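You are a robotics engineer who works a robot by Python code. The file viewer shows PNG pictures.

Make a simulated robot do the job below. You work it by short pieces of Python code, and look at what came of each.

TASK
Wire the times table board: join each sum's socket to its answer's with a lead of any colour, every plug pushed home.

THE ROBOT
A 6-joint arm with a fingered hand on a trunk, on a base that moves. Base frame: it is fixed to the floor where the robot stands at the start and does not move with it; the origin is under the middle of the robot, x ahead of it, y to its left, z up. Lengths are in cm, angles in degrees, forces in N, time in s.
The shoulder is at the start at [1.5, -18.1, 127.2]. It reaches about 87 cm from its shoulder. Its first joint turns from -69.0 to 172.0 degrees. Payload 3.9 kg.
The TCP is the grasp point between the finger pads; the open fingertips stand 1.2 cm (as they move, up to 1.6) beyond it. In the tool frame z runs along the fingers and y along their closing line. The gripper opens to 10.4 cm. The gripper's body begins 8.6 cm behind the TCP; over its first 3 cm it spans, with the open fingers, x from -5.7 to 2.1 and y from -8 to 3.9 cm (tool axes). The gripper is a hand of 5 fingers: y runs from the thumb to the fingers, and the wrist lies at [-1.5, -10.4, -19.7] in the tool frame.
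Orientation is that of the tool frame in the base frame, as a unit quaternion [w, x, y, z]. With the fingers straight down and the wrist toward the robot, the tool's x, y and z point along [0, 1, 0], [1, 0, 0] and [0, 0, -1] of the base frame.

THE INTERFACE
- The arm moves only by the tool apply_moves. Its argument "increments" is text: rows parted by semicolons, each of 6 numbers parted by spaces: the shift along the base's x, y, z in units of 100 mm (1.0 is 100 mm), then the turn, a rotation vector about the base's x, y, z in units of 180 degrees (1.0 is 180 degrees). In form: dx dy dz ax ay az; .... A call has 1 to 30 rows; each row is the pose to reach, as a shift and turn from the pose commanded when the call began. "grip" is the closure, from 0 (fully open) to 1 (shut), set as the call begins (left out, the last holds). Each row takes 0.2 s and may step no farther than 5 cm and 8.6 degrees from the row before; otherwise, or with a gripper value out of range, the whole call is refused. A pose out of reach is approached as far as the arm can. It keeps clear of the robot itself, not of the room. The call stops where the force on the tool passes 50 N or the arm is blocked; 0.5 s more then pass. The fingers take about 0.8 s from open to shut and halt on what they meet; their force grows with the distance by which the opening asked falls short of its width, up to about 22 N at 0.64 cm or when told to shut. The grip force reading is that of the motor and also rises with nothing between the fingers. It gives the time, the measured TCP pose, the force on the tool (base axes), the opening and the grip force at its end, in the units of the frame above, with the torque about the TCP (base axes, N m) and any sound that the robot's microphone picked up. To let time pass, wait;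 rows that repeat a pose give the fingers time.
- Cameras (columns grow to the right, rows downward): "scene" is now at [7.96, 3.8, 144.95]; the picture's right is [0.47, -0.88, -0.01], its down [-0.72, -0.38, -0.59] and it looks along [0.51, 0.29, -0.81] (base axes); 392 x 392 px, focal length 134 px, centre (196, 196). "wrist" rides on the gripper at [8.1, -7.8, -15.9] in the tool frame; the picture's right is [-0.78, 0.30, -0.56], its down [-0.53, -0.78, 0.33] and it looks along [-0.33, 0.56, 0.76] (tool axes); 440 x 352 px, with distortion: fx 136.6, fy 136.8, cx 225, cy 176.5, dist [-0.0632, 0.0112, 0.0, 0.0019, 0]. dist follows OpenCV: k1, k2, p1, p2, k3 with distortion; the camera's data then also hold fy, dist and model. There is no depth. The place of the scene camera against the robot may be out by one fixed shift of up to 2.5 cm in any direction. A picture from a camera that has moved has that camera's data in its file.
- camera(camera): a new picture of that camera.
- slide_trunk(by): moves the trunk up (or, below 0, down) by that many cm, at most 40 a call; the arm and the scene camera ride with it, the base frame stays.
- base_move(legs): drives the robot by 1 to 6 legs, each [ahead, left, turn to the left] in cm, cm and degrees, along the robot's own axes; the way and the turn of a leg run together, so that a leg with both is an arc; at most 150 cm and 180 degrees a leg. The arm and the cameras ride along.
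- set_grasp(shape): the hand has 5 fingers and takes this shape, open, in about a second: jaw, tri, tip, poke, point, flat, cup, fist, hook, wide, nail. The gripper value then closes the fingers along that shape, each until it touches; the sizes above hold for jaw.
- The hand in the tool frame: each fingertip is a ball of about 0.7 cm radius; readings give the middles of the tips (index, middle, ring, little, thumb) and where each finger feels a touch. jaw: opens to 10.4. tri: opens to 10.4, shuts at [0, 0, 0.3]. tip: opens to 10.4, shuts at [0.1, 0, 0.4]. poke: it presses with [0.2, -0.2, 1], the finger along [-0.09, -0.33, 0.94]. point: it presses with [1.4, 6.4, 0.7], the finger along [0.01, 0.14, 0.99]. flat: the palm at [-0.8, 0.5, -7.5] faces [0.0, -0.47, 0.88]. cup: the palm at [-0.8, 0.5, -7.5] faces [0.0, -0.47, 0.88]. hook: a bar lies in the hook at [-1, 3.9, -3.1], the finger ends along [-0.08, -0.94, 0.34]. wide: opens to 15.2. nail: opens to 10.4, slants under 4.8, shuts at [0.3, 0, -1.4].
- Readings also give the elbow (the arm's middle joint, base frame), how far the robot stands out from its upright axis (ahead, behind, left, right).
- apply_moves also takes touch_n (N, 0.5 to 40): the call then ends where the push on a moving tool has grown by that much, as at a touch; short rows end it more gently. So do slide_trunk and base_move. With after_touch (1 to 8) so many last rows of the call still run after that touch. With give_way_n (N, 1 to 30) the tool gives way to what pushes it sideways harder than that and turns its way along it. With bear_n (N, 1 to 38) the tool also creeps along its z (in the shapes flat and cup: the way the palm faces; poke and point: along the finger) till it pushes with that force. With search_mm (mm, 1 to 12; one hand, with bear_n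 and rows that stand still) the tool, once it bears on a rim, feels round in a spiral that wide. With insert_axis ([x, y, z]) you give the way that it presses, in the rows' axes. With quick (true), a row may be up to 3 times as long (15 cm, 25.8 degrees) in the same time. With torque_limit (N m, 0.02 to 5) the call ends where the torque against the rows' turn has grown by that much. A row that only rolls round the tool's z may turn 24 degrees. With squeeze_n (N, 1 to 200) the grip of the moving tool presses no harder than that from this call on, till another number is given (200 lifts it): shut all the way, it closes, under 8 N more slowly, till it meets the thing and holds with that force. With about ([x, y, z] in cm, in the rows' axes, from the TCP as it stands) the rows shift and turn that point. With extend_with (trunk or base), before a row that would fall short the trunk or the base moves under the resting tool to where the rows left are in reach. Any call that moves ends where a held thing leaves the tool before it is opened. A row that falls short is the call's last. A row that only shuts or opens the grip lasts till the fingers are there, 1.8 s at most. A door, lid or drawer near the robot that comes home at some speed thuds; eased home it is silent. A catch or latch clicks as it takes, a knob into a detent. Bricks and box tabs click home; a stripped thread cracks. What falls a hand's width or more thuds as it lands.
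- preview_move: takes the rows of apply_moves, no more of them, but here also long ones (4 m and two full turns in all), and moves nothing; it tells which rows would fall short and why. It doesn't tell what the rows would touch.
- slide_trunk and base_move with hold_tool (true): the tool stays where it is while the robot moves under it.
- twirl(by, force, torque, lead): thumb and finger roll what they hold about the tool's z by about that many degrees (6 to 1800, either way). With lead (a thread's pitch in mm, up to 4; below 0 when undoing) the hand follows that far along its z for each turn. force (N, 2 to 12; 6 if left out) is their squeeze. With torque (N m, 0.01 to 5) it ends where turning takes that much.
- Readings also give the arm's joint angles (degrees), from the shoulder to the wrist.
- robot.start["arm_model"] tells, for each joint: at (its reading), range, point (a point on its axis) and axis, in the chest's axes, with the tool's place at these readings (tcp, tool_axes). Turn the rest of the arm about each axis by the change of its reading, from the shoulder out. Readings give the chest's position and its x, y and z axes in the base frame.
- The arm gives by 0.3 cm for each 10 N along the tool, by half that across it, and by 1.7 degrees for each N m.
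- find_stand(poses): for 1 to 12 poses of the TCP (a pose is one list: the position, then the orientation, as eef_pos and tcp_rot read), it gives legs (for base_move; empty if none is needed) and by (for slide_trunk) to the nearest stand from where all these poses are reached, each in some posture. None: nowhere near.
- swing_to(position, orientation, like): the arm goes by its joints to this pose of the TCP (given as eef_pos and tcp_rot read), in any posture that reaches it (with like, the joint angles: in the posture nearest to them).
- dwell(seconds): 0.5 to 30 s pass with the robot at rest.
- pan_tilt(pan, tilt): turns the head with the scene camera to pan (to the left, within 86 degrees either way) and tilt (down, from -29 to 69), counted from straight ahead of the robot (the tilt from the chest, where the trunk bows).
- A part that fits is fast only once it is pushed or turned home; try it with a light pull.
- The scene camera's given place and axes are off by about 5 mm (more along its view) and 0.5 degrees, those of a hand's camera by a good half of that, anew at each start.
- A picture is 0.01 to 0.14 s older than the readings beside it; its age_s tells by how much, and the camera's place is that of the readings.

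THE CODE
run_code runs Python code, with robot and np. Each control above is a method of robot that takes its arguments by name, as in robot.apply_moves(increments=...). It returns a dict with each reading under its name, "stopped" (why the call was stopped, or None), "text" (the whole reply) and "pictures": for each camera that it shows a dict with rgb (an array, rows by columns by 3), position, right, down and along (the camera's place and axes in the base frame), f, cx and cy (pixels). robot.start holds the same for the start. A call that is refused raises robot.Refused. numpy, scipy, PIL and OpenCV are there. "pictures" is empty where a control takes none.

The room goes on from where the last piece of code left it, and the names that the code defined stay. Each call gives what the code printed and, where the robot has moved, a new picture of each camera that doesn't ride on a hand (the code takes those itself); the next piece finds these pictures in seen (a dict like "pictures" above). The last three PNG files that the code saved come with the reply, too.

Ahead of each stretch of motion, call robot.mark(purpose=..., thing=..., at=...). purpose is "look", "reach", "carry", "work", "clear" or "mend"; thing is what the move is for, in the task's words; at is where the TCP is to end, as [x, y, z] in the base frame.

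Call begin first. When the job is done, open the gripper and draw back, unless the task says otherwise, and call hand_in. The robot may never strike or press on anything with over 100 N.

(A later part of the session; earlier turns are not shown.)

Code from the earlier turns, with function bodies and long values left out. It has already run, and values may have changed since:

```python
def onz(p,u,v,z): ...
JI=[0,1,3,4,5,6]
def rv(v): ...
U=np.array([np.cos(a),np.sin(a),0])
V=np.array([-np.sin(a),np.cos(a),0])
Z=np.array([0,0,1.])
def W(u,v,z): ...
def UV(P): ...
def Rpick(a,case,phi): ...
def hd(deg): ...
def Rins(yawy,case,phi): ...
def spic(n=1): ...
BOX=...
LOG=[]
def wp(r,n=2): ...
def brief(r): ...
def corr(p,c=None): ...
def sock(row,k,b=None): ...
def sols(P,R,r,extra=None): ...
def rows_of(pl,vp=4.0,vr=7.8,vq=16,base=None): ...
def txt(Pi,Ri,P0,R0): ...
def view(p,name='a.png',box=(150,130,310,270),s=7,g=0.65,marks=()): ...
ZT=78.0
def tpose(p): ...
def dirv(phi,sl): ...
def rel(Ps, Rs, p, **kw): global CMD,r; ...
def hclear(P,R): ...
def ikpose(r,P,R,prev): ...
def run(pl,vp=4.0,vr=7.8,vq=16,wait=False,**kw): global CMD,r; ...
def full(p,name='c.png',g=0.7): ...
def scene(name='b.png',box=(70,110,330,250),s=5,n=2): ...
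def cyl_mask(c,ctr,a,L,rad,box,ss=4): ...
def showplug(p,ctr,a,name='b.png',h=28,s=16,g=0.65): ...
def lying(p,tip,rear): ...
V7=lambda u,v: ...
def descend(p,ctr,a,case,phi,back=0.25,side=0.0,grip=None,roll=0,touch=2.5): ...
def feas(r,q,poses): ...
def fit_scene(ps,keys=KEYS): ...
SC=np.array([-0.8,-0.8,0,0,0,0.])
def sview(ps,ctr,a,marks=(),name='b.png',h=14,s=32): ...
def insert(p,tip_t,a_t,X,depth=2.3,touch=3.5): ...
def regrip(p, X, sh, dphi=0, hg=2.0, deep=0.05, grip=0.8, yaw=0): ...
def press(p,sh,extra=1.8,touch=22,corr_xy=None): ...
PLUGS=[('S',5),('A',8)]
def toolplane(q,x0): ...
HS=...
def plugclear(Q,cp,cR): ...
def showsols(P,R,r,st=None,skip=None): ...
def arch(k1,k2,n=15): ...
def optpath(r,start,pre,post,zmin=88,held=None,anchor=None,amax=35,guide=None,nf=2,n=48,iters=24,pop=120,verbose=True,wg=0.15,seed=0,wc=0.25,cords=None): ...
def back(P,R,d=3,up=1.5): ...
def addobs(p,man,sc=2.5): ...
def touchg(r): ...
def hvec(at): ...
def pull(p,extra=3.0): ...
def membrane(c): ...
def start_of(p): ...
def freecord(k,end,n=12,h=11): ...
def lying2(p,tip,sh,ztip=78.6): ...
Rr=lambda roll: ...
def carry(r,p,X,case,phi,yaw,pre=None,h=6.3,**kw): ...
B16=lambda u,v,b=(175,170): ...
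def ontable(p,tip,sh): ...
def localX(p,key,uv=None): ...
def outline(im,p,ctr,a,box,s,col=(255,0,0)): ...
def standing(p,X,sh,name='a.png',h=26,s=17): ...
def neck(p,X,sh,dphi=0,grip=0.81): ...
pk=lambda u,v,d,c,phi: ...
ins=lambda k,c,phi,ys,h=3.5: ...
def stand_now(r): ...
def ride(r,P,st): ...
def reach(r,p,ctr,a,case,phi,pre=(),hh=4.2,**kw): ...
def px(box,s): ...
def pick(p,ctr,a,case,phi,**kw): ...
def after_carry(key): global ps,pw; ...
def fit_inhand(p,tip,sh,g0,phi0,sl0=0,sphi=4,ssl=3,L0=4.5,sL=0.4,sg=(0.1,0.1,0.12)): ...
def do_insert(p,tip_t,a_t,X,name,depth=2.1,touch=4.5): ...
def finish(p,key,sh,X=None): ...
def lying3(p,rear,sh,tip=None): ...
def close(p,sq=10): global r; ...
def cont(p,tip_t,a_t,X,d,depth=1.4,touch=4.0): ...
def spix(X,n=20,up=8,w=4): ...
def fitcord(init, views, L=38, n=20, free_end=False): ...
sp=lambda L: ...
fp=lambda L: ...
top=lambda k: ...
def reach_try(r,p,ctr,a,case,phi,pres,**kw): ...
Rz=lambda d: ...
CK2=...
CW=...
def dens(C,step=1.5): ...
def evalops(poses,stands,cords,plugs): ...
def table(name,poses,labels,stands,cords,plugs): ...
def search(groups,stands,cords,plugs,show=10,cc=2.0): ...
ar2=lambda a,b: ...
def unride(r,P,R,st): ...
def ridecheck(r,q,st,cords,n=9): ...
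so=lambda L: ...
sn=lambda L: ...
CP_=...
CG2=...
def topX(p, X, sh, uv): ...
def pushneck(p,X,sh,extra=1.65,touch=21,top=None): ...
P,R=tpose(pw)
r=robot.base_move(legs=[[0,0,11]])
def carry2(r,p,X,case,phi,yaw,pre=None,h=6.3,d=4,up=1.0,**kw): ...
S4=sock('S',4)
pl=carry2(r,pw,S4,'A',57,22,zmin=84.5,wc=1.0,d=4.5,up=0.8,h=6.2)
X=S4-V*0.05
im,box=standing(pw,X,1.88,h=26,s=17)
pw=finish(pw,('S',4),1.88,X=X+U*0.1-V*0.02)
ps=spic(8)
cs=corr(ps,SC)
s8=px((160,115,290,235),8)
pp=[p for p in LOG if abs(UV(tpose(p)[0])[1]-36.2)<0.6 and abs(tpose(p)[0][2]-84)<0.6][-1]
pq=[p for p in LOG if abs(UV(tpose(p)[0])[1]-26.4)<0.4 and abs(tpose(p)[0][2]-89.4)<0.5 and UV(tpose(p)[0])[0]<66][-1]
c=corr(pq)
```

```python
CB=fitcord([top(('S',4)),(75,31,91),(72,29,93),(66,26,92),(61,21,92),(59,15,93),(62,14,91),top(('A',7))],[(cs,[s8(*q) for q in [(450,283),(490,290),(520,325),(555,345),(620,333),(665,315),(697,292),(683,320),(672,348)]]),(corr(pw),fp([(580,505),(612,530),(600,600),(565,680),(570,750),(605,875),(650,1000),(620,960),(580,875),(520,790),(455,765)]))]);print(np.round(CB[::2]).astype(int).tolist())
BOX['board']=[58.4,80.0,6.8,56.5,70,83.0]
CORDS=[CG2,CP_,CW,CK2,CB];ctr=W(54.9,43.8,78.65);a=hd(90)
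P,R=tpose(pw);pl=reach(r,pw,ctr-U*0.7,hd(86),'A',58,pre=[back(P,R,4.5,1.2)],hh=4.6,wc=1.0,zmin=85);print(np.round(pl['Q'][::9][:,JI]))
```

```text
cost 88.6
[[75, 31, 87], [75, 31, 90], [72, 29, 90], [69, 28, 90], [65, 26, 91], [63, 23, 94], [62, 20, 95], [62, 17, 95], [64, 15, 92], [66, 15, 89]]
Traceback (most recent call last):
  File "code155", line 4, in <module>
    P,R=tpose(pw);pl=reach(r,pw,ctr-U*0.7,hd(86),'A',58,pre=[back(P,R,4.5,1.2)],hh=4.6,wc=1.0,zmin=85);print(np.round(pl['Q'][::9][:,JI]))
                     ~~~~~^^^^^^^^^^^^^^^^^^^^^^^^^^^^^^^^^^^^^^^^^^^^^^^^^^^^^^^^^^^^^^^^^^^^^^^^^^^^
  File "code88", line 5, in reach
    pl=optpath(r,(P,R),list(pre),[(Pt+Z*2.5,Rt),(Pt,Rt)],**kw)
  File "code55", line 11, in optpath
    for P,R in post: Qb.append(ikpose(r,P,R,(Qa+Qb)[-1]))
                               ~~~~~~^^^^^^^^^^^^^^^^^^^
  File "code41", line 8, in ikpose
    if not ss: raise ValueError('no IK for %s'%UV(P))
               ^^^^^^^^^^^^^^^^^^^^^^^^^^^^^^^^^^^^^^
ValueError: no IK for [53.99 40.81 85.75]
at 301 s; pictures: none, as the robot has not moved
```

```python
for d in (86,90,95):
  for dz,bk in ((0.65,0.5),(4,2),(7,3)):
    print(d,dz,[np.round(q[JI]).astype(int).tolist() for q in sols(ctr-U*0.6+Z*dz-hd(d)*bk,Rpick(hd(d),'A',58),r)])
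C5=[CG2,CP_,CW,CK2,CB];Ro=Rpick(hd(86),'A',58);s0=stand_now(r)
GG=[[(ctr-U*0.5+Z*0.65,Ro)],[(ctr-U*0.7+Z*6.5-a*2,Ro)],[(W(51,54,88),Rins(10,'A',58)@rv([0,np.radians(-15),0]))],ins(('S',3),'A',58,[20,35]),[pk(51.5,21,250,'B',60)],[pk(51.5,21,220,'B',60)],ins(('A',1),'B',58,[-90,-65,-40])]
BOX['board'][0]=59.0
search(GG,[(s0[0],s0[1],h,z) for h in (-8,-4,0,4) for z in (114,118,122,126,130)],C5,PLUGS,show=10)
search(GG,[(u,v,h,122) for u in (0,4,9) for v in (70,75,80,85) for h in (-10,-5,0,5,10)],C5,PLUGS,show=6);BOX['board'][0]=58.4
```

```text
86 0.65 [[-14, 52, 109, 64, -39, 26], [-11, 54, 85, -86, 37, 171]]
86 4 [[-19, 64, 112, 68, -32, 33], [-59, 121, 89, -113, -26, -102], [-15, 62, 88, -79, 34, 172], [-55, 116, 112, 114, 20, 24]]
86 7 [[-47, 114, 94, -137, -17, -83], [-44, 91, 108, 24, 2, 94], [-40, 106, 112, 133, 3, 0], [-20, 71, 91, -68, 29, 170]]
90 0.65 [[-12, 53, 107, 70, -41, 19], [-9, 52, 83, -84, 41, 164]]
90 4 [[-16, 64, 110, 76, -35, 23], [-61, 123, 87, -118, -29, -98], [-12, 60, 85, -77, 40, 166], [-56, 115, 110, 100, 20, 33]]
90 7 [[-24, 79, 112, 85, -22, 27], [-50, 118, 91, -137, -22, -83], [-46, 96, 107, 37, 6, 82], [-16, 67, 88, -69, 36, 166]]
95 0.65 [[-9, 53, 104, 77, -45, 10], [-6, 51, 80, -82, 47, 158]]
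95 4 [[-12, 62, 107, 84, -41, 12], [-63, 126, 84, -122, -33, -94], [-8, 57, 82, -77, 46, 160], [-58, 115, 107, 82, 21, 46]]
95 7 [[-16, 73, 109, 92, -34, 13], [-53, 121, 88, -137, -28, -83], [-10, 64, 84, -71, 45, 161], [-50, 102, 104, 40, 13, 80]]
(np.float64(9.575987345414841), np.float64(74.22055622508131), 4, 130) [ 48  35 -31  32  51  40  40] [0 0 0 1 0 0 2]
(np.float64(9.575987345414841), np.float64(74.22055622508131), 0, 130) [ 53  45 -37  29  49  39  38] [0 0 0 1 0 0 2]
(np.float64(9.575987345414841), np.float64(74.22055622508131), 0, 126) [ 45  36 -99  31  52  36  40] [0 0 0 1 0 0 2]
(np.float64(9.575987345414841), np.float64(74.22055622508131), -4, 130) [ 47  48 -99  26  44  38  34] [0 0 0 1 0 0 2]
(np.float64(9.575987345414841), np.float64(74.22055622508131), -4, 126) [ 47  40 -99  27  47  35  35] [0 0 0 1 0 0 2]
(np.float64(9.575987345414841), np.float64(74.22055622508131), 4, 126) [ 39  23 -99  36  51  35  39] [0 0 0 1 0 0 2]
(np.float64(9.575987345414841), np.float64(74.22055622508131), -4, 122) [ 39  33 -99  27  47  32  37] [0 0 0 1 0 0 2]
(np.float64(9.575987345414841), np.float64(74.22055622508131), -8, 130) [ 42  48 -99  19  39  35  30] [0 0 0 1 0 0 2]
(np.float64(9.575987345414841), np.float64(74.22055622508131), -8, 126) [ 45  43 -99  18  41  34  30] [0 0 0 1 0 0 2]
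(np.float64(9.575987345414841), np.float64(74.22055622508131), 0, 122) [ 37  24 -99  32  47  30  39] [0 0 0 1 0 0 2]
(0, 85, 10, 122) [36 25 22 26 42 35 39] [0 0 0 1 0 0 1]
(0, 85, 5, 122) [49 42  8 21 49 28 44] [0 0 0 1 0 0 1]
(4, 85, 10, 122) [21  8 19 37 35 37 35] [0 0 0 1 0 0 0]
(4, 85, 5, 122) [38 26  4 38 47 34 40] [0 0 0 1 0 0 1]
(0, 80, 10, 122) [36 22  0 34 49 36 44] [0 0 0 1 0 0 1]
(9, 85, 5, 122) [19  5 -1 44 34 36 37] [0 0 0 1 0 0 0]
at 301 s; pictures: none, as the robot has not moved
```

```python
Rp=lambda d,pitch,phi=58:rv(hd(d-90)*np.radians(-pitch))@Rpick(hd(d),'A',phi)
print(UV(Rp(90,90)@dirv(58,0)),UV(Rp(90,45)@dirv(58,0)))
for z in (122,126,130):
    st=(s0[0],s0[1],4,z);print('z',z)
    for nm,P_,R_ in (('hover',ctr-U*0.7+Z*6.5-a*2,Ro),('pick',ctr-U*0.5+Z*.65,Ro),('drag',W(50,61,84),Rp(100,0)),('drag',W(50,61,84),Rp(115,0)),('drag',W(50,58,85),Rp(115,30)),('drag',W(50,58,85),Rp(130,30)),('mid',W(60,52,90),Rp(120,50)),('mid',W(68,46,91),Rp(115,75)),('S3',sock('S',3)+Z*3.4,Rins(30,'A',58))):
        print(nm,end='');showsols(P_,R_,r,st)
```

```text
[ 0.  0. -1.] [ 0.    0.71 -0.71]
z 122
hover    [-23  72 115  67 -26  41] marg 29 det -2.4 hand 2.4 arm 18.2 plug 8.1 ('A', 4) part 7
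pick    [-13  49 109  61 -41  27] marg 35 det -9.2 hand 0.5 arm 11.9 plug 8.5 ('A', 4) part 7
drag    [ -6  19 129  42 -74  20] marg 15 det -11.1 hand 4.6 arm 16.5 plug 23.4 ('A', 4) part 8
drag    [ -1  24 124  57 -79   9] marg 20 det -13.1 hand 3.6 arm 15.2 plug 20.5 ('A', 4) part 14
drag    [  0   2 133  16 -94 -13] marg 11 det -10.3 hand 5.6 arm 17.2 plug 24.1 ('A', 4) part 7
drag    [  2  12 131  32 -95 -19] marg 13 det -10.3 hand 5.5 arm 16.9 plug 24.8 ('A', 4) part 8
mid    [ 16   5 121   7 -93 -28] marg 22 det -15.0 hand 7.8 arm 12.7 plug 19.0 ('A', 4) part 6
mid    [ 21   1 104 -17 -70 -38] marg 24 det -21.2 hand 8.2 arm 10.9 plug 14.9 ('A', 4) part 2
S3    [ 24  12  80 -17 -40 -38] marg 35 det -18.4 hand 2.4 arm 6.3 plug 5.7 ('S', 4) part 2
z 126
hover    [-15  56 109  67 -38  27] marg 35 det -7.6 hand 2.4 arm 17.8 plug 8.1 ('A', 4) part 7
pick    [-10  41 102  61 -44  17] marg 42 det -13.1 hand 0.5 arm 11.7 plug 8.5 ('A', 4) part 7
drag    [ -8  15 122  41 -70  14] marg 22 det -14.3 hand 4.6 arm 16.4 plug 23.4 ('A', 4) part 8
drag    [ -2  20 116  55 -77   2] marg 28 det -16.5 hand 3.6 arm 15.2 plug 20.5 ('A', 4) part 14
drag    [ -4   2 126  16 -86 -16] marg 18 det -13.2 hand 5.6 arm 19.8 plug 24.1 ('A', 4) part 7
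drag    [ -2  10 125  30 -88 -24] marg 19 det -13.5 hand 5.5 arm 19.4 plug 24.7 ('A', 4) part 8
mid    [ 12   4 115   6 -85 -29] marg 27 det -17.6 hand 7.8 arm 16.1 plug 19.0 ('A', 4) part 6
mid    [ 18   1  97 -18 -63 -35] marg 24 det -22.2 hand 8.2 arm 14.1 plug 14.9 ('A', 4) part 2
S3    [ 23  11  70 -22 -32 -33] marg 34 det -15.4 hand 2.4 arm 5.8 plug 5.7 ('S', 4) part 2
z 130
hover    [-11  46 101  66 -43  17] marg 43 det -11.8 hand 2.4 arm 17.6 plug 8.1 ('A', 4) part 7
pick    [ -7  35  93  62 -44   8] marg 51 det -16.2 hand 0.5 arm 11.5 plug 8.5 ('A', 4) part 7
drag    [ -9  13 114  41 -66   8] marg 30 det -17.5 hand 4.6 arm 16.2 plug 23.4 ('A', 4) part 8
drag    [ -3  17 108  54 -74  -5] marg 36 det -20.0 hand 3.6 arm 15.2 plug 20.6 ('A', 4) part 14
drag    [ -6   2 119  16 -78 -18] marg 25 det -16.3 hand 5.6 arm 21.4 plug 24.1 ('A', 4) part 7
drag    [ -4   8 117  29 -82 -28] marg 27 det -16.9 hand 5.5 arm 20.7 plug 24.7 ('A', 4) part 8
mid    [  8   4 109   6 -77 -30] marg 27 det -20.1 hand 7.8 arm 19.5 plug 19.0 ('A', 4) part 6
mid    [ 15   1  90 -20 -55 -32] marg 24 det -22.5 hand 8.2 arm 16.7 plug 14.9 ('A', 4) part 2
S3    [ 23  10  57 -32 -23 -22] marg 33 det -10.5 hand 2.4 arm 4.8 plug 5.7 ('S', 4) part 2
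at 301 s; pictures: none, as the robot has not moved
```

```python
P,R=tpose(pw);Pb=back(P,R,5.5,0.8)[0]
robot.mark(purpose='clear',thing='black lead',at=(Pb+Z*4).tolist())
rel([P,P+(Pb-P)*0.25,P+(Pb-P)*0.65,Pb],[R]*4,pw,grip=0.73)
r=robot.slide_trunk(by=4.2);brief(r);print(stand_now(r));pw=wp(r,3);full(pw)
Pt=ctr-U*0.7+Z*4.6-hd(86)*2.0;P,R=tpose(pw)
pl=optpath(r,(P,R),[],[(Pt+Z*2.0-U*0.3,Ro),(Pt,Ro)],wc=1.0,zmin=85.5);print(np.round(pl['Q'][::9][:,JI]))
Pi,Ri=rows_of(pl);print(robot.preview_move(increments=txt(Pi[:30],Ri[:30],P,R))['text'].split('\n')[0])
```

```text
t 303.2 stop None UV [72.85 36.73 87.58] F [-0.57  0.57  0.6 ] T [ 0.01 -0.    0.02] w 3.06 gf 0.0 q [22.9, 9.4, 0.0, 81.5, -29.8, -46.1, -29.8]
   > joints allow a turn about the tool's z of: [110.0, -120.0]
t 304.4 stop None UV [72.87 36.82 91.64] F [-0.24  0.27  0.6 ] T [ 0.03  0.03 -0.02] w 3.06 gf 0.0 q [22.5, 9.2, 0.0, 80.0, -30.2, -45.6, -29.6]
(np.float64(9.566328087151952), np.float64(74.22314441553233), 4.0, 125.97)
ok True cost 13.6 marg 29 det -20.3..-6.8 hand 1.3 arm 10.0 rows 16 end [-14.  52. 105.  68. -40.  22.]
    hand table 5.0 step 89 part 6
    hand board 1.3 step 89 part 5
    (73 37 91.7) (72 37 91.7) (70 38 91.7) (69 38 91.6) (67 39 91.1) (65 40 90.9) (62 41 91.0) (59 42 90.5) (57 43 89.3) (55 44 88.0) (54 43 86.8) (54 43 85.8) (54 41 84.7)
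    plugs [5.8 6.3 5.8 5.7 6.3 7.7 9.  9.  9.  9.  8.7 8.3] 
    cords [2.  2.5 3.3 4.4 6.2 7.4 8.6 9.4 9.7 9.6 9.4 9. ]
[[ 23.  10.  79. -30. -45. -29.]
 [ 18.  13.  88. -19. -45. -23.]
 [ 13.  18.  96.  -7. -45. -16.]
 [  7.  24. 102.   6. -45.  -9.]
 [  1.  33. 108.  21. -45.   0.]
 [ -6.  45. 114.  37. -44.  10.]
 [-11.  52. 115.  48. -42.  16.]
 [-14.  55. 114.  58. -40.  22.]
 [-16.  57. 112.  65. -38.  26.]
 [-16.  58. 109.  68. -37.  27.]]
every row is in reach
at 304 s; pictures: scene, c.png
```

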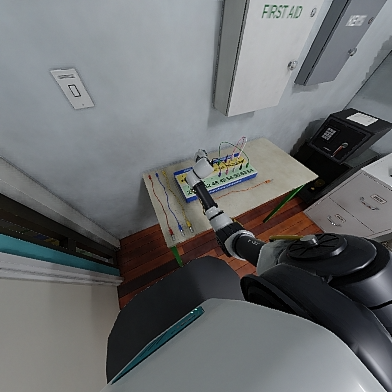

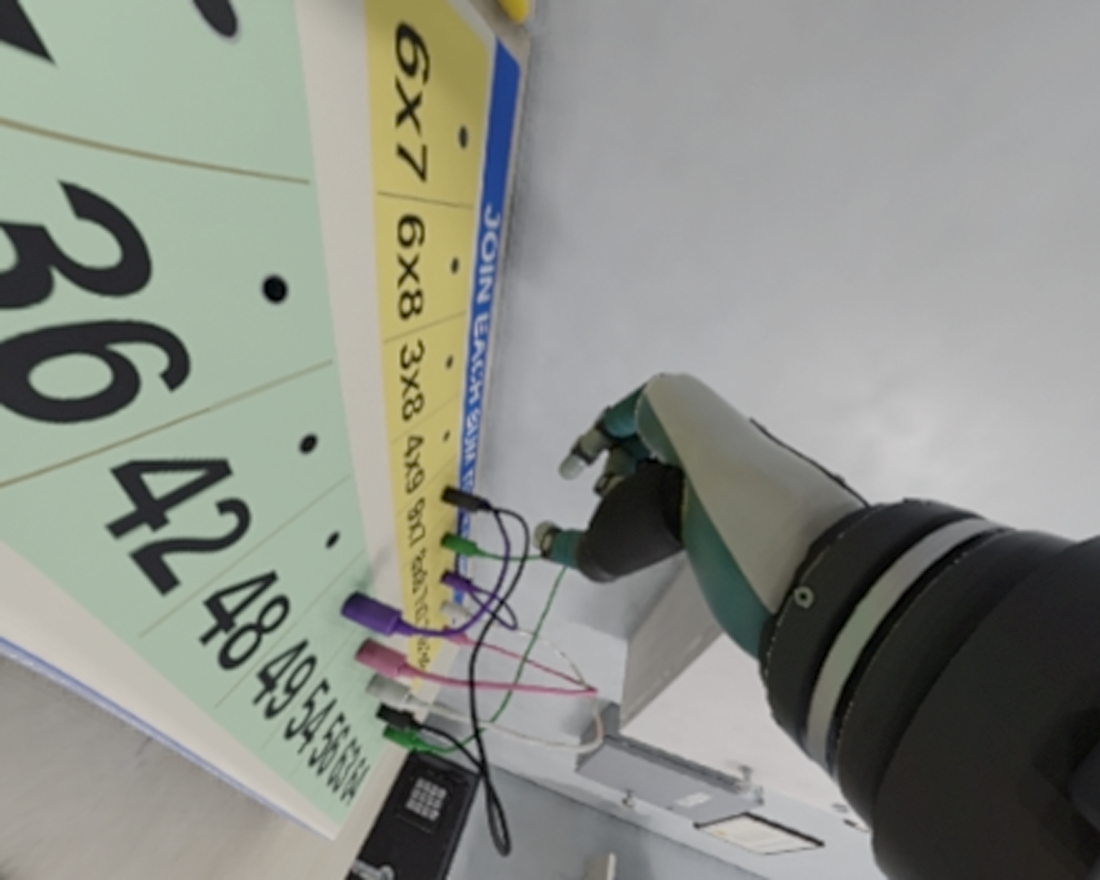

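```python
robot.mark(purpose='reach',thing='orange lead, left plug',at=pl['P'][-1].tolist())
run(pl,3.5)
pw=wp(r,5);view(pw,name='c.png',box=(140,110,320,260),s=6,marks=[W(58.6,v,z) for v in (40,44,48,52) for z in (78,83)]);im,box=showplug(pw,ctr,a,name='a.png',h=28,s=16);print(box);ps=scene(box=(160,125,290,235),s=8,n=6)
```

```text
t 308.7 stop None UV [54.17 41.89 83.26] F [ 0.04  0.92 -0.2 ] T [0.   0.01 0.03] w 3.06 gf 0.0 q [-14.1, 52.4, 0.0, 106.8, 65.4, -39.6, 24.4]
   > joints allow a turn about the tool's z of: [90.0, -100.0]
rows 16 err [0.11 0.08 0.01] [ 0.01 -0.08 -0.13]
[179 175 247 231]
at 309 s; pictures: scene, c.png, a.png, b.png
```

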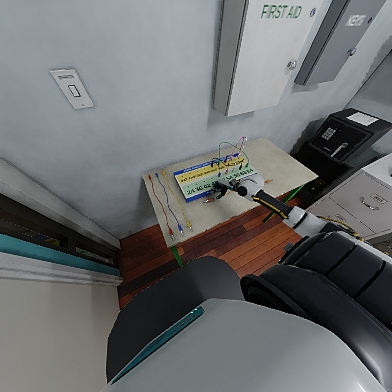

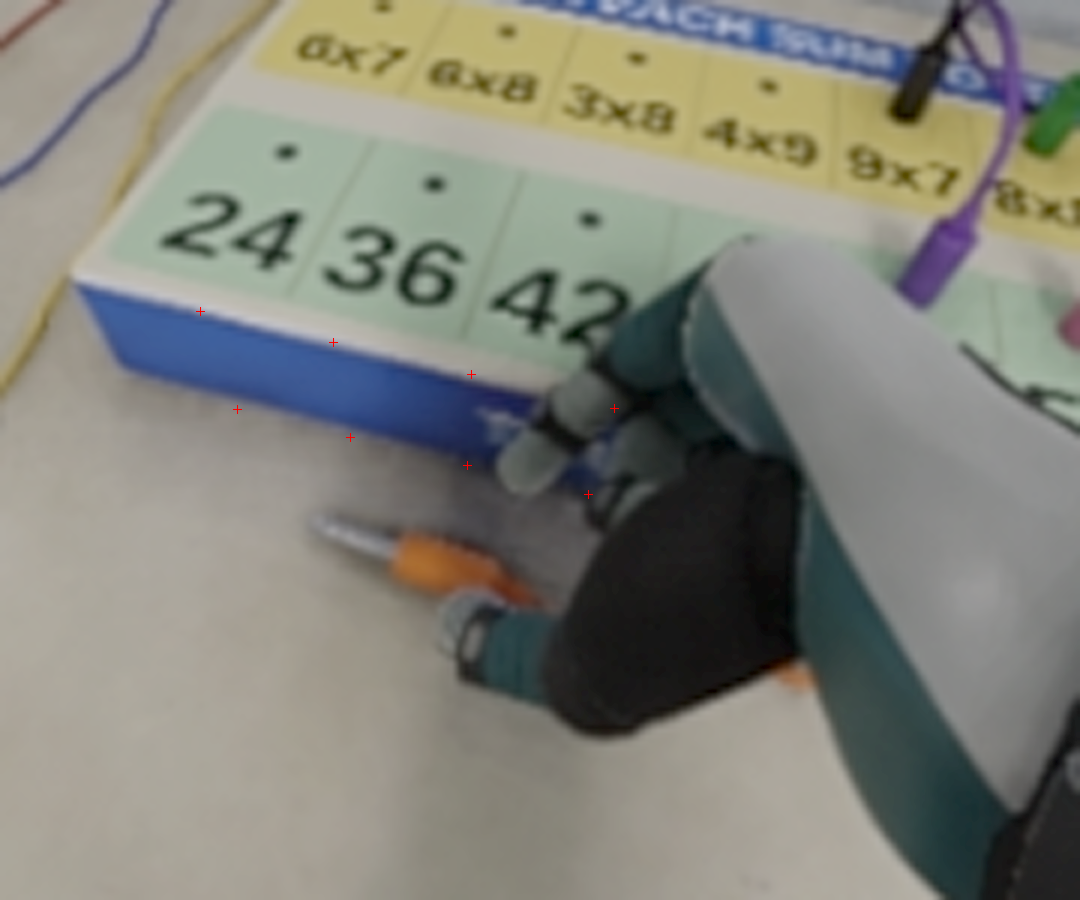

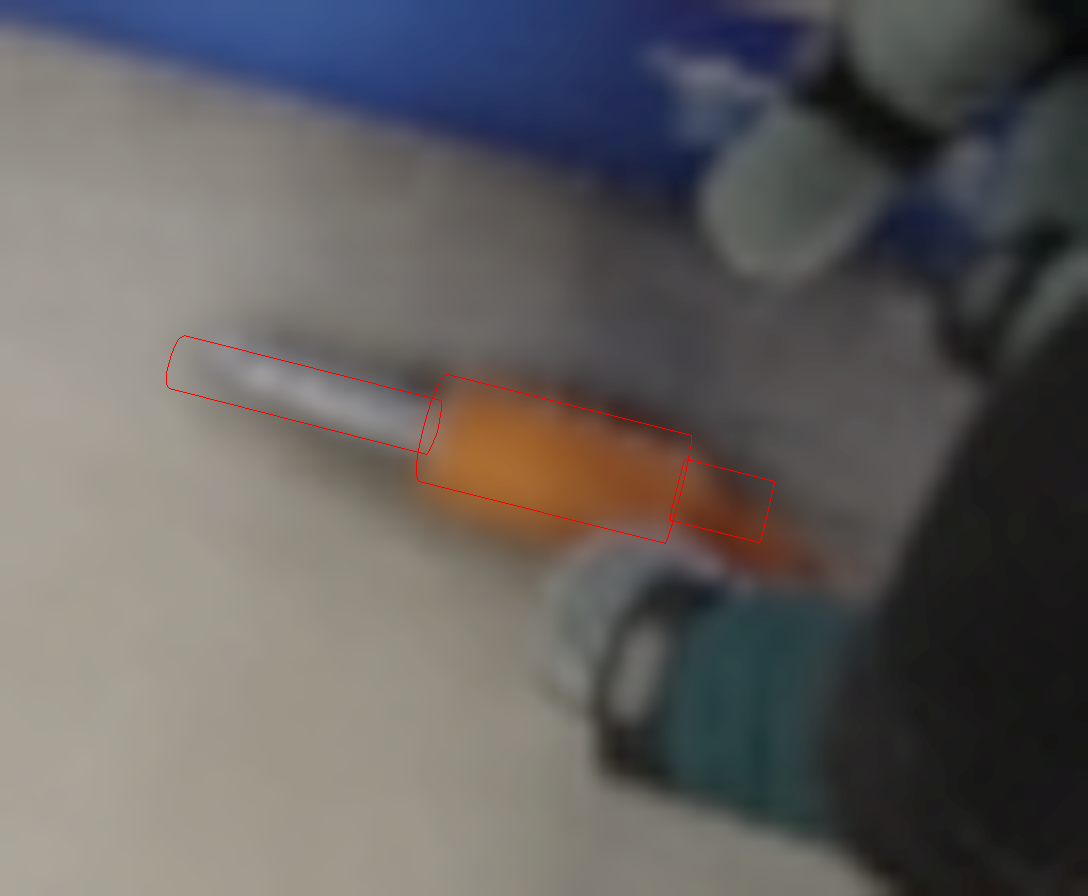

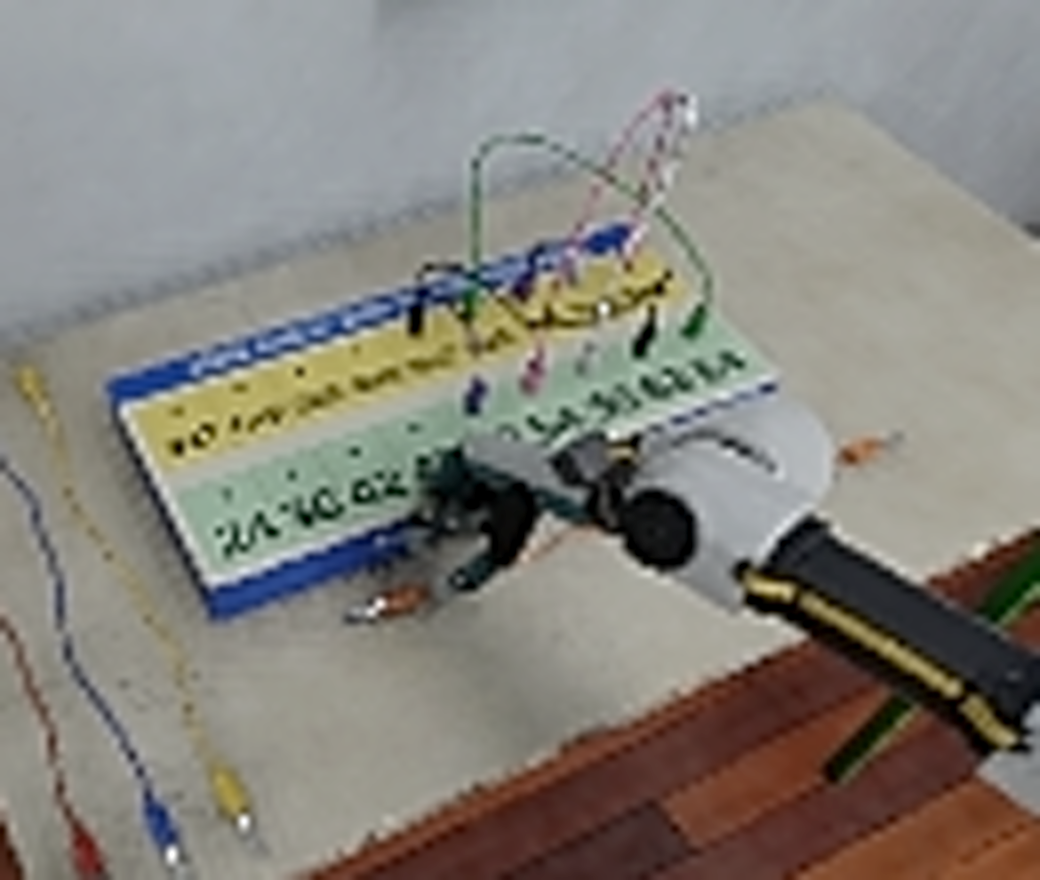

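```python
B=px(box,16);ctr,a=lying2(pw,B(193,356),B(437,440));BOX['board'][0]=58.55
dr=np.degrees(np.arctan2(a@V,a@U));ah=hd(min(dr,85))
d,_=hclear(ctr-ah*0.5-U*0.35+Z*0.62,Rpick(ah,'A',58));print(np.round(d,1));assert d.min()>0.3
robot.mark(purpose='reach',thing='orange lead, left plug',at=(ctr+Z*0.65).tolist())
pw,ok=pick(pw,ctr,ah,'A',58,side=-0.35)
view(pw,name='a.png',box=(175,170,245,220),s=16,g=0.7);print(ok)
```

```text
pin 2.97 ctr [54.64 43.7  78.65] dir 84.9
[ 0.9  1.1  3.1  5.2  0.9  1.   1.   1.4  5.3  5.9  7.2  9.5  3.6 17.1]
hand clearance 0.87 0 target [54.24 43.22 79.27]
t 311.0 stop stopped in row 8: the force on the tool changed by as much as was asked; the commanded pose now lies on the row's line, as far along as the tool got UV [54.34 43.35 80.32] F [-1.11  0.09  1.5 ] T [ 0.02 -0.07 -0.02] w 3.04 gf 0.1 q [-11.0, 43.8, 0.0, 103.6, 60.7, -43.0, 21.3]
   > touch: [[-0.01, 4.08, -3.27], -, -, -, -]
   > joints allow a turn about the tool's z of: [100.0, -110.0]
   > stopped in row 8: the force on the tool changed by as much as was asked; the commanded pose now lies on the row's line, as far along as the tool got
down at [54.39 43.16 80.37] off [ 0.15 -0.05  1.1 ]
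False
at 311 s; pictures: scene, a.png
```

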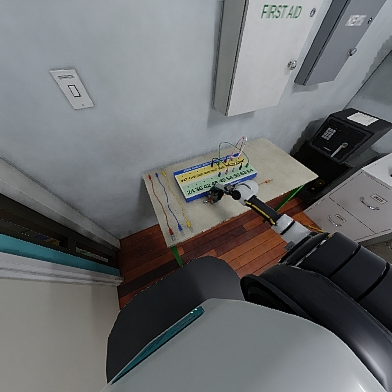

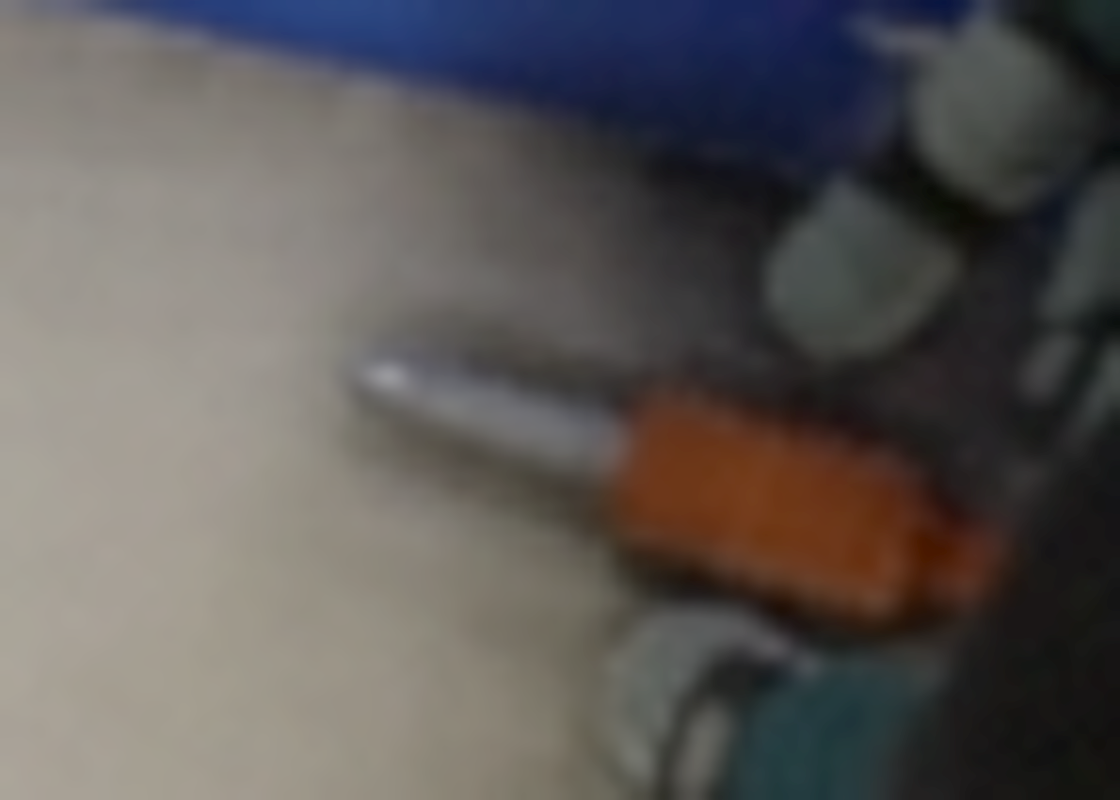

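```python
HS[0]=[0.2,3.2,-3.4,1.05]
P,R=tpose(pw);Rt=rv(ah*np.radians(-2))@Rpick(ah,'A',58);Pt=np.array([*(P-U*0.42)[:2],ZT+1.3]);Pt+=V*(43.22-UV(Pt)[1])
Ps=[np.array([*Pt[:2],P[2]])]+[Pt+Z*h for h in (0.7,0.45,0.25,0.1,-0.05,-0.2,-0.35,-0.5)]
rel(Ps,[Rt]*len(Ps),pw,touch_n=2.5)
pw=wp(r,2);P,R=tpose(pw);print('off',UV(P-Pt));view(pw,name='a.png',box=(175,170,245,220),s=16,g=0.7);
```

```text
t 312.9 stop stopped in row 7: the force on the tool changed by as much as was asked; the commanded pose now lies on the row's line, as far along as the tool got UV [54.   43.32 79.48] F [-0.53  0.35  0.7 ] T [-0.04 -0.01 -0.01] w 3.06 gf 0.0 q [-12.8, 43.1, 0.0, 103.2, 60.6, -38.9, 18.7]
   > joints allow a turn about the tool's z of: [110.0, -120.0]
   > stopped in row 7: the force on the tool changed by as much as was asked; the commanded pose now lies on the row's line, as far along as the tool got
off [-0.08  0.04  0.11]
at 313 s; pictures: scene, a.png
```

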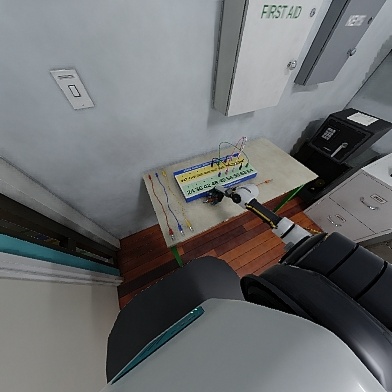

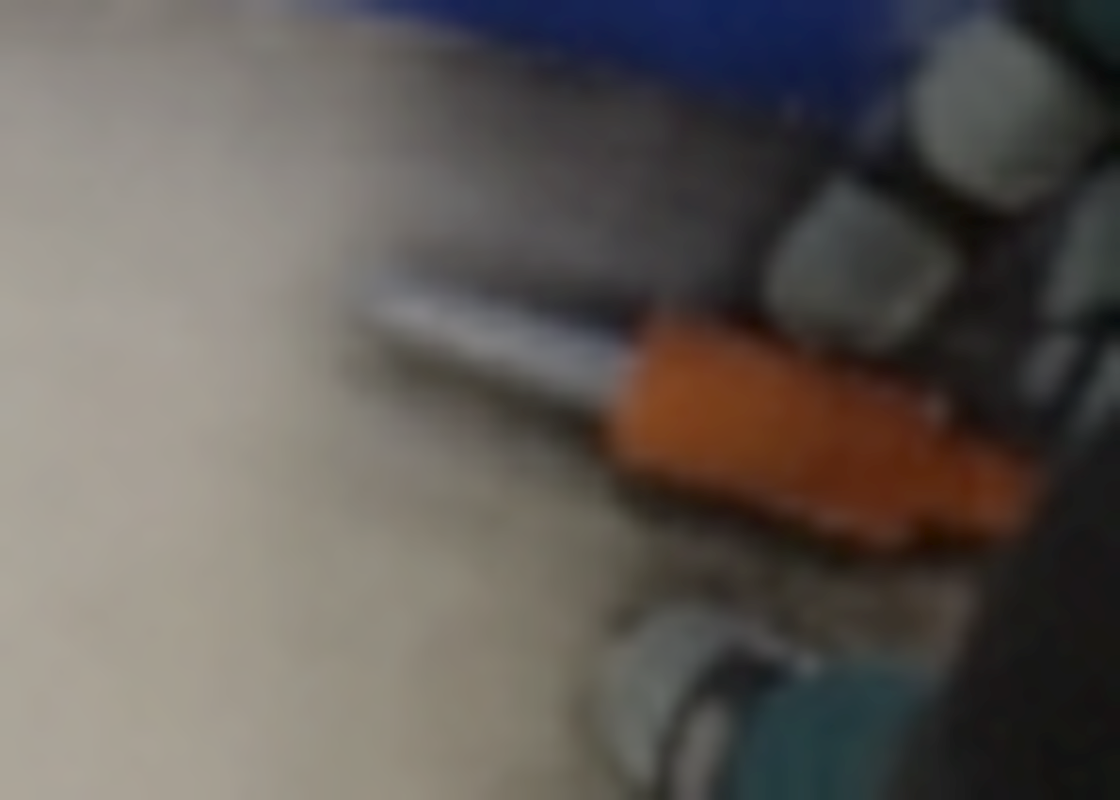

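```python
P,R=tpose(pw);rel([P-Z*0.08],[R],pw,grip=1.0,squeeze_n=10)
if touchg(r) is None or r['gripper_force']<2: r=robot.dwell(seconds=0.5);brief(r)
pw=wp(r,3);print(touchg(r),r['fingertips']);view(pw,name='a.png',box=(175,170,245,220),s=16,g=0.7);
```

```text
t 314.8 stop None UV [54.06 43.23 79.24] F [ 0.28 -0.49  2.1 ] T [ 0.02 -0.04  0.02] w 1.07 gf 4.4 q [-12.8, 42.9, 0.0, 103.0, 60.7, -38.8, 18.4]
   > touch: [[0.06, 0.71, 0.51], -, -, -, [0.01, -0.78, 0.52]]
   > joints allow a turn about the tool's z of: [110.0, -110.0]
[ 0.03 -0.04  0.52] [[0.06, 1.2, 0.34], [-0.87, -0.33, -5.37], [-2.39, -0.72, -6.08], [-3.54, -0.64, -6.67], [0.13, -1.2, 0.28]]
at 315 s; pictures: scene, a.png
```

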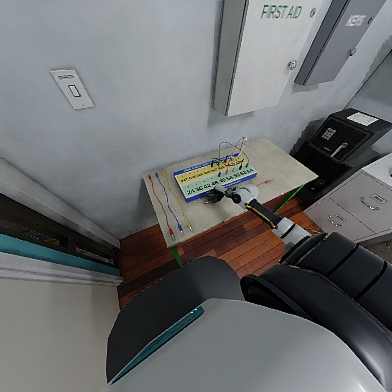

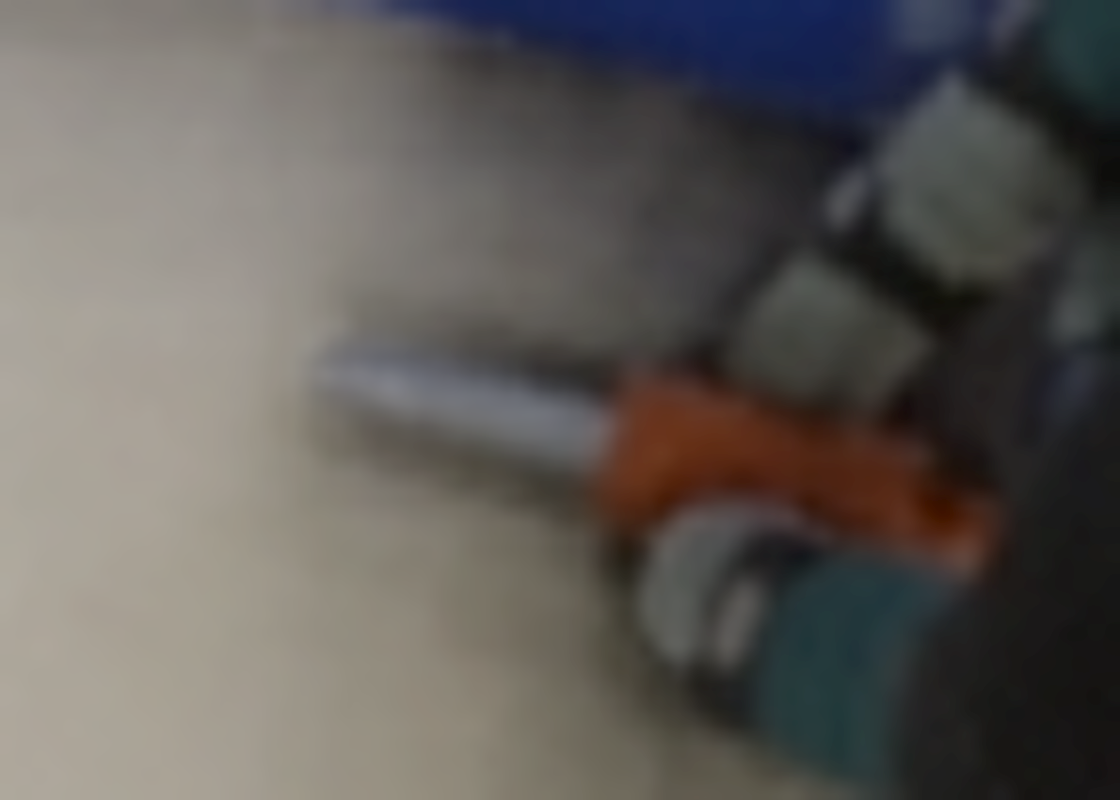

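```python
A_,B_=ontable(pw,B16(312,368),B16(612,440))
S3=sock('S',3);P,R=tpose(pw);CORDS=[CG2,CP_,CW,CK2,CB]
pre=[(P-U*1.0+Z*2.2+V*1.0,R),(W(51.2,53,83),Rp(98,0)),(W(51.5,61.5,85.5),Rp(116,15))]
pl=carry2(r,pw,S3,'A',58,28,pre=pre,zmin=85,wc=1.0,d=4,up=1.5,h=6.2);print(np.round(pl['Q'][::9][:,JI]))
```

```text
on table: tip [ 3.71 -0.21  2.93] sh [1.26 0.03 1.37] phi 57.6 slope -4.6 len 2.92
ok True cost 24.0 marg 22 det -19.6..-9.5 hand 0.7 arm 8.6 rows 20 end [ 24.  11.  74. -22. -38. -34.]
    hand table 1.0 step 0 part 6
    hand board 0.7 step 0 part 0
    (54 43 79.1) (53 45 81.7) (52 49 82.6) (51 54 83.1) (51 59 84.0) (51 62 85.4) (53 61 86.3) (56 59 87.9) (59 55 90.0) (64 51 91.2) (68 47 92.1) (71 42 91.5) (74 39 90.2)
    plugs [ 9.  10.5 13.5 18.1 22.7 24.7 24.1 22.1 18.9 14.1 10.1  6.7] 
    cords [10.5 11.3 14.2 18.7 23.3 25.3 24.4 22.  17.8 13.4  7.9  4.6]
   [ 23.  10.  67. -27. -31. -28.] e 0.01 marg 33 det -15.1 hand 1.6 arm 4.5
every row is in reach
    tip (54 48 78.7) (53 50 81.3) (52 54 82.2) (50 59 82.7) (49 63 83.0) (49 66 83.8) (52 65 84.2) (55 63 85.2) (59 59 86.6) (64 53 87.1) (68 48 87.4) (72 42 86.6) (74 39 85.4)
[[-13.  43. 102.  62. -39.  17.]
 [-16.  45. 110.  58. -39.  24.]
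 [-12.  37. 115.  57. -53.  18.]
 [ -5.  23. 118.  49. -73.   7.]
 [  2.   8. 121.  33. -87.  -6.]
 [  2.   3. 122.  20. -83.  -9.]
 [  3.   1. 121.   8. -74. -13.]
 [  8.   2. 113.  -5. -63. -21.]
 [ 14.   4.  99. -17. -52. -29.]
 [ 21.   7.  83. -25. -44. -35.]]
at 315 s; pictures: scene
```

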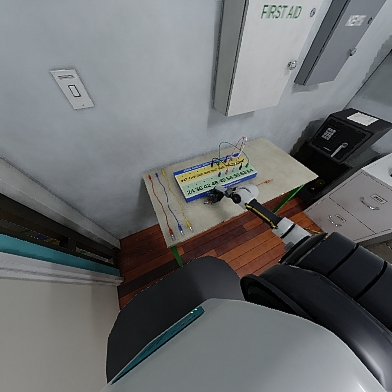

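```python
robot.mark(purpose='carry',thing='orange lead, first plug to socket 4x9',at=pl['P'][-1].tolist())
run(pl,3.0);after_carry(('S',3));ps=scene(box=(160,125,290,235),s=8,n=4)
```

```text
t 319.8 stop None UV [75.02 37.03 89.32] F [-0.39  0.1  -0.2 ] T [-0.01 -0.01  0.  ] w 0.85 gf 4.3 q [23.9, 10.6, 0.0, 75.0, -22.3, -38.9, -34.0]
   > touch: [[0.05, 0.66, 0.52], -, -, -, [-0.02, -0.55, 0.54]]
   > joints allow a turn about the tool's z of: [10.0, -100.0]
rows 22 err [0.25 0.05 0.09] [-0.06  0.15  0.06]
[[0.15, 1.06, 0.38], [-0.76, -0.29, -5.81], [-2.5, -0.44, -6.52], [-3.51, -0.63, -7.03], [0.07, -1.11, 0.29]] [0.02 0.05 0.53]
at 320 s; pictures: scene, a.png, c.png, b.png
```

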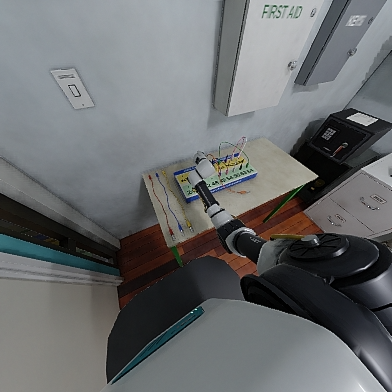

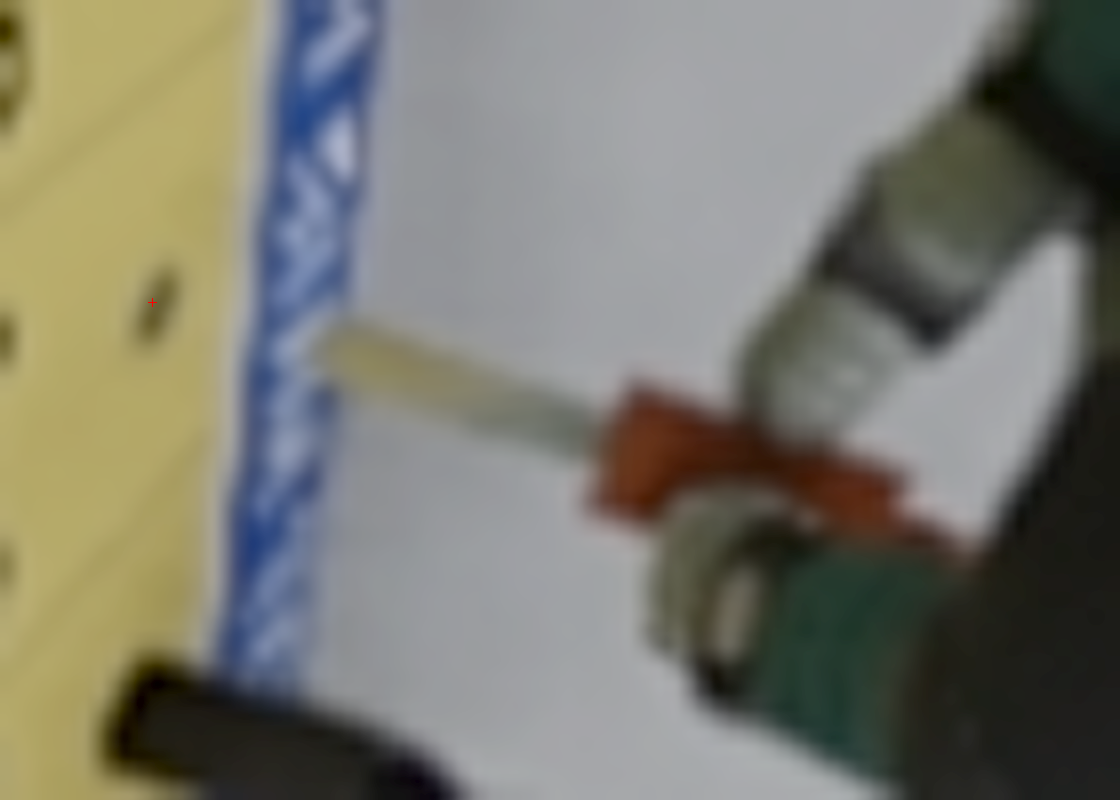

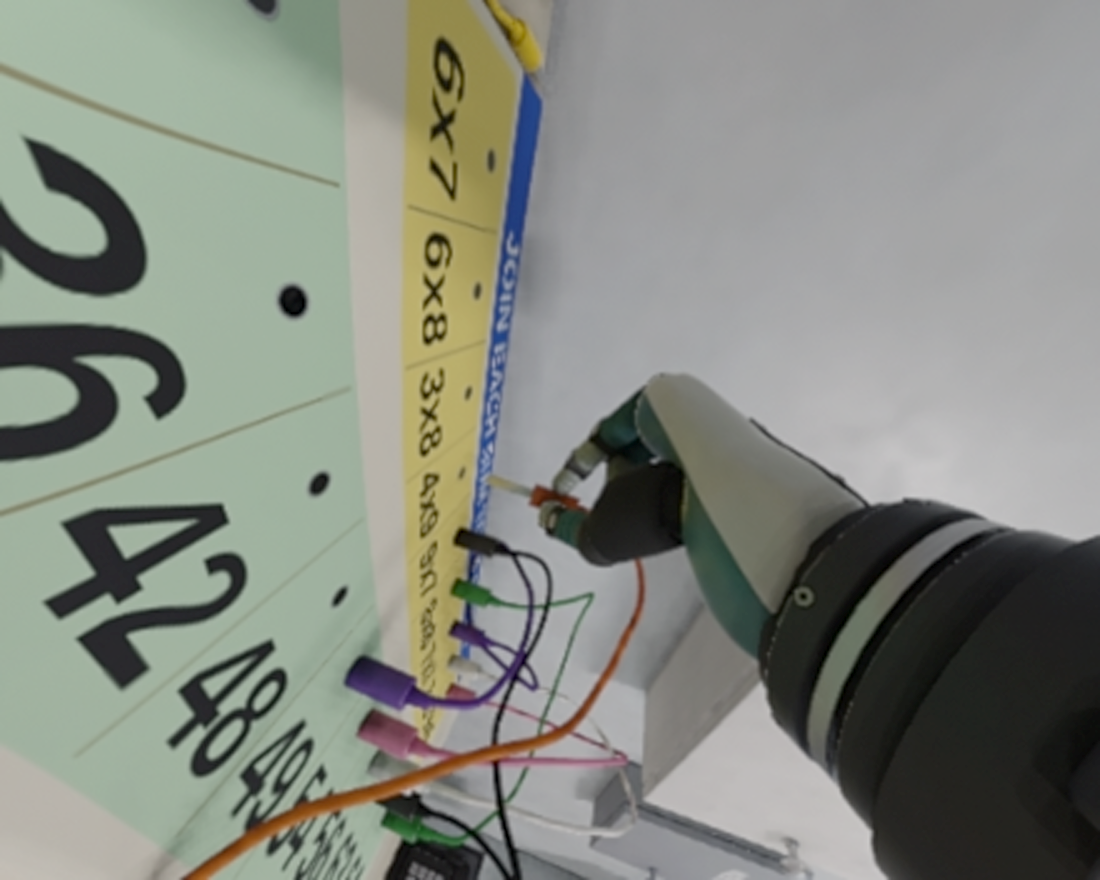

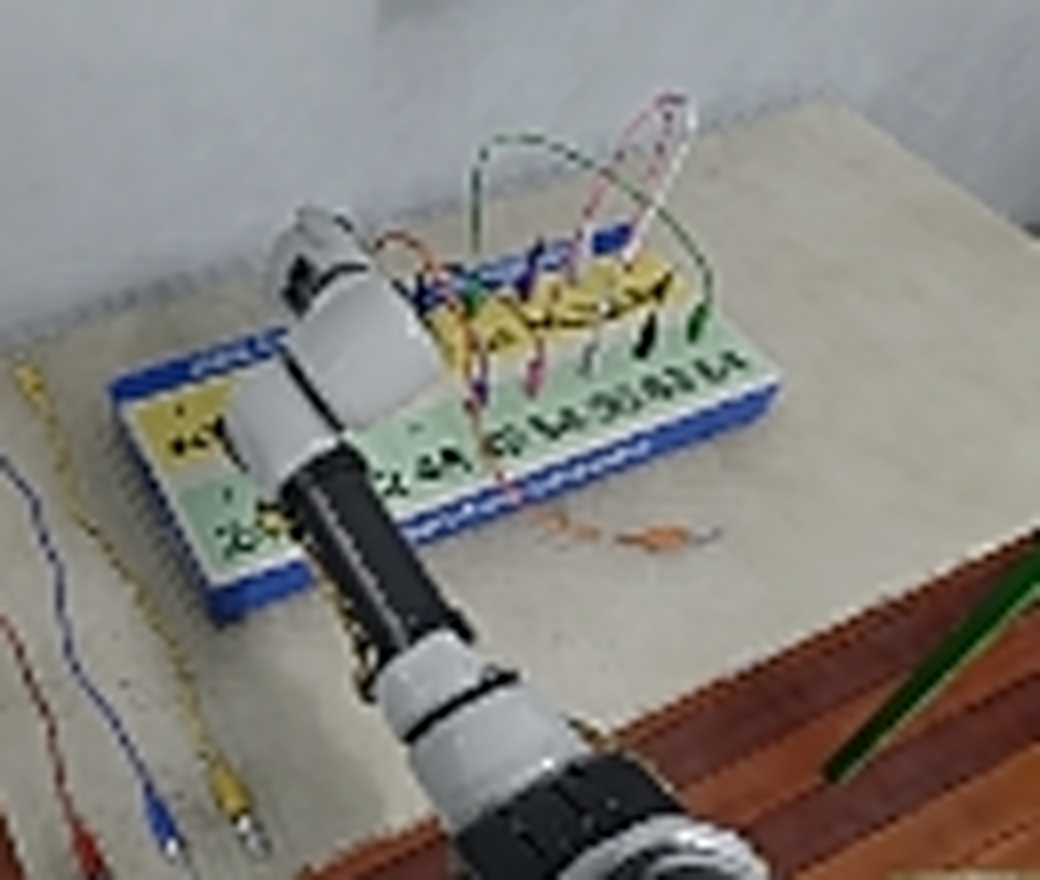

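```python
tip_t,a_t=fit_inhand(pw,B16(317,343),B16(608,447),touchg(r)*[1,0,1]+[0,-0.02,0],57.6,sl0=-1.5,sphi=3,ssl=2.5)
X=localX(pw,('S',3),B16(155,310))
pw=do_insert(pw,tip_t,a_t,X,'orange lead, first plug into socket 4x9',depth=1.45,touch=4.0)
```

```text
g [-0.   -0.05  0.57] phi 57.4 slope 1.1 L 4.49 tip [3.78 0.03 2.98] sd [0.07 0.08 0.16] res [-0.53  0.25  0.57 -0.43 -0.16 -0.33  0.3  -0.06  1.05 -0.03]
socket off [-0.03 -0.06  0.05]
   [ 24.  11.  74. -21. -39. -34.] e 0.02 marg 34 det -18.3 hand 5.0 arm 8.5
   [ 24.  11.  69. -24. -34. -31.] e 0.00 marg 34 det -16.6 hand 2.7 arm 5.8
t 323.3 stop stopped in row 13: the force on the tool changed by as much as was asked; the commanded pose now lies on the row's line, as far along as the tool got UV [74.82 37.05 86.82] F [-0.42  2.29  1.6 ] T [-0.03 -0.    0.01] w 0.63 gf 6.8 q [23.5, 10.3, 0.0, 70.7, -24.6, -35.4, -31.5]
   > touch: [[0.0, 0.56, 0.65], -, -, -, [-0.09, -0.59, 0.52]]
   > joints allow a turn about the tool's z of: [10.0, -100.0]
   > stopped in row 13: the force on the tool changed by as much as was asked; the commanded pose now lies on the row's line, as far along as the tool got
tip - socket [-0.16  0.01 -0.88]
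at 323 s; pictures: scene, a.png
```

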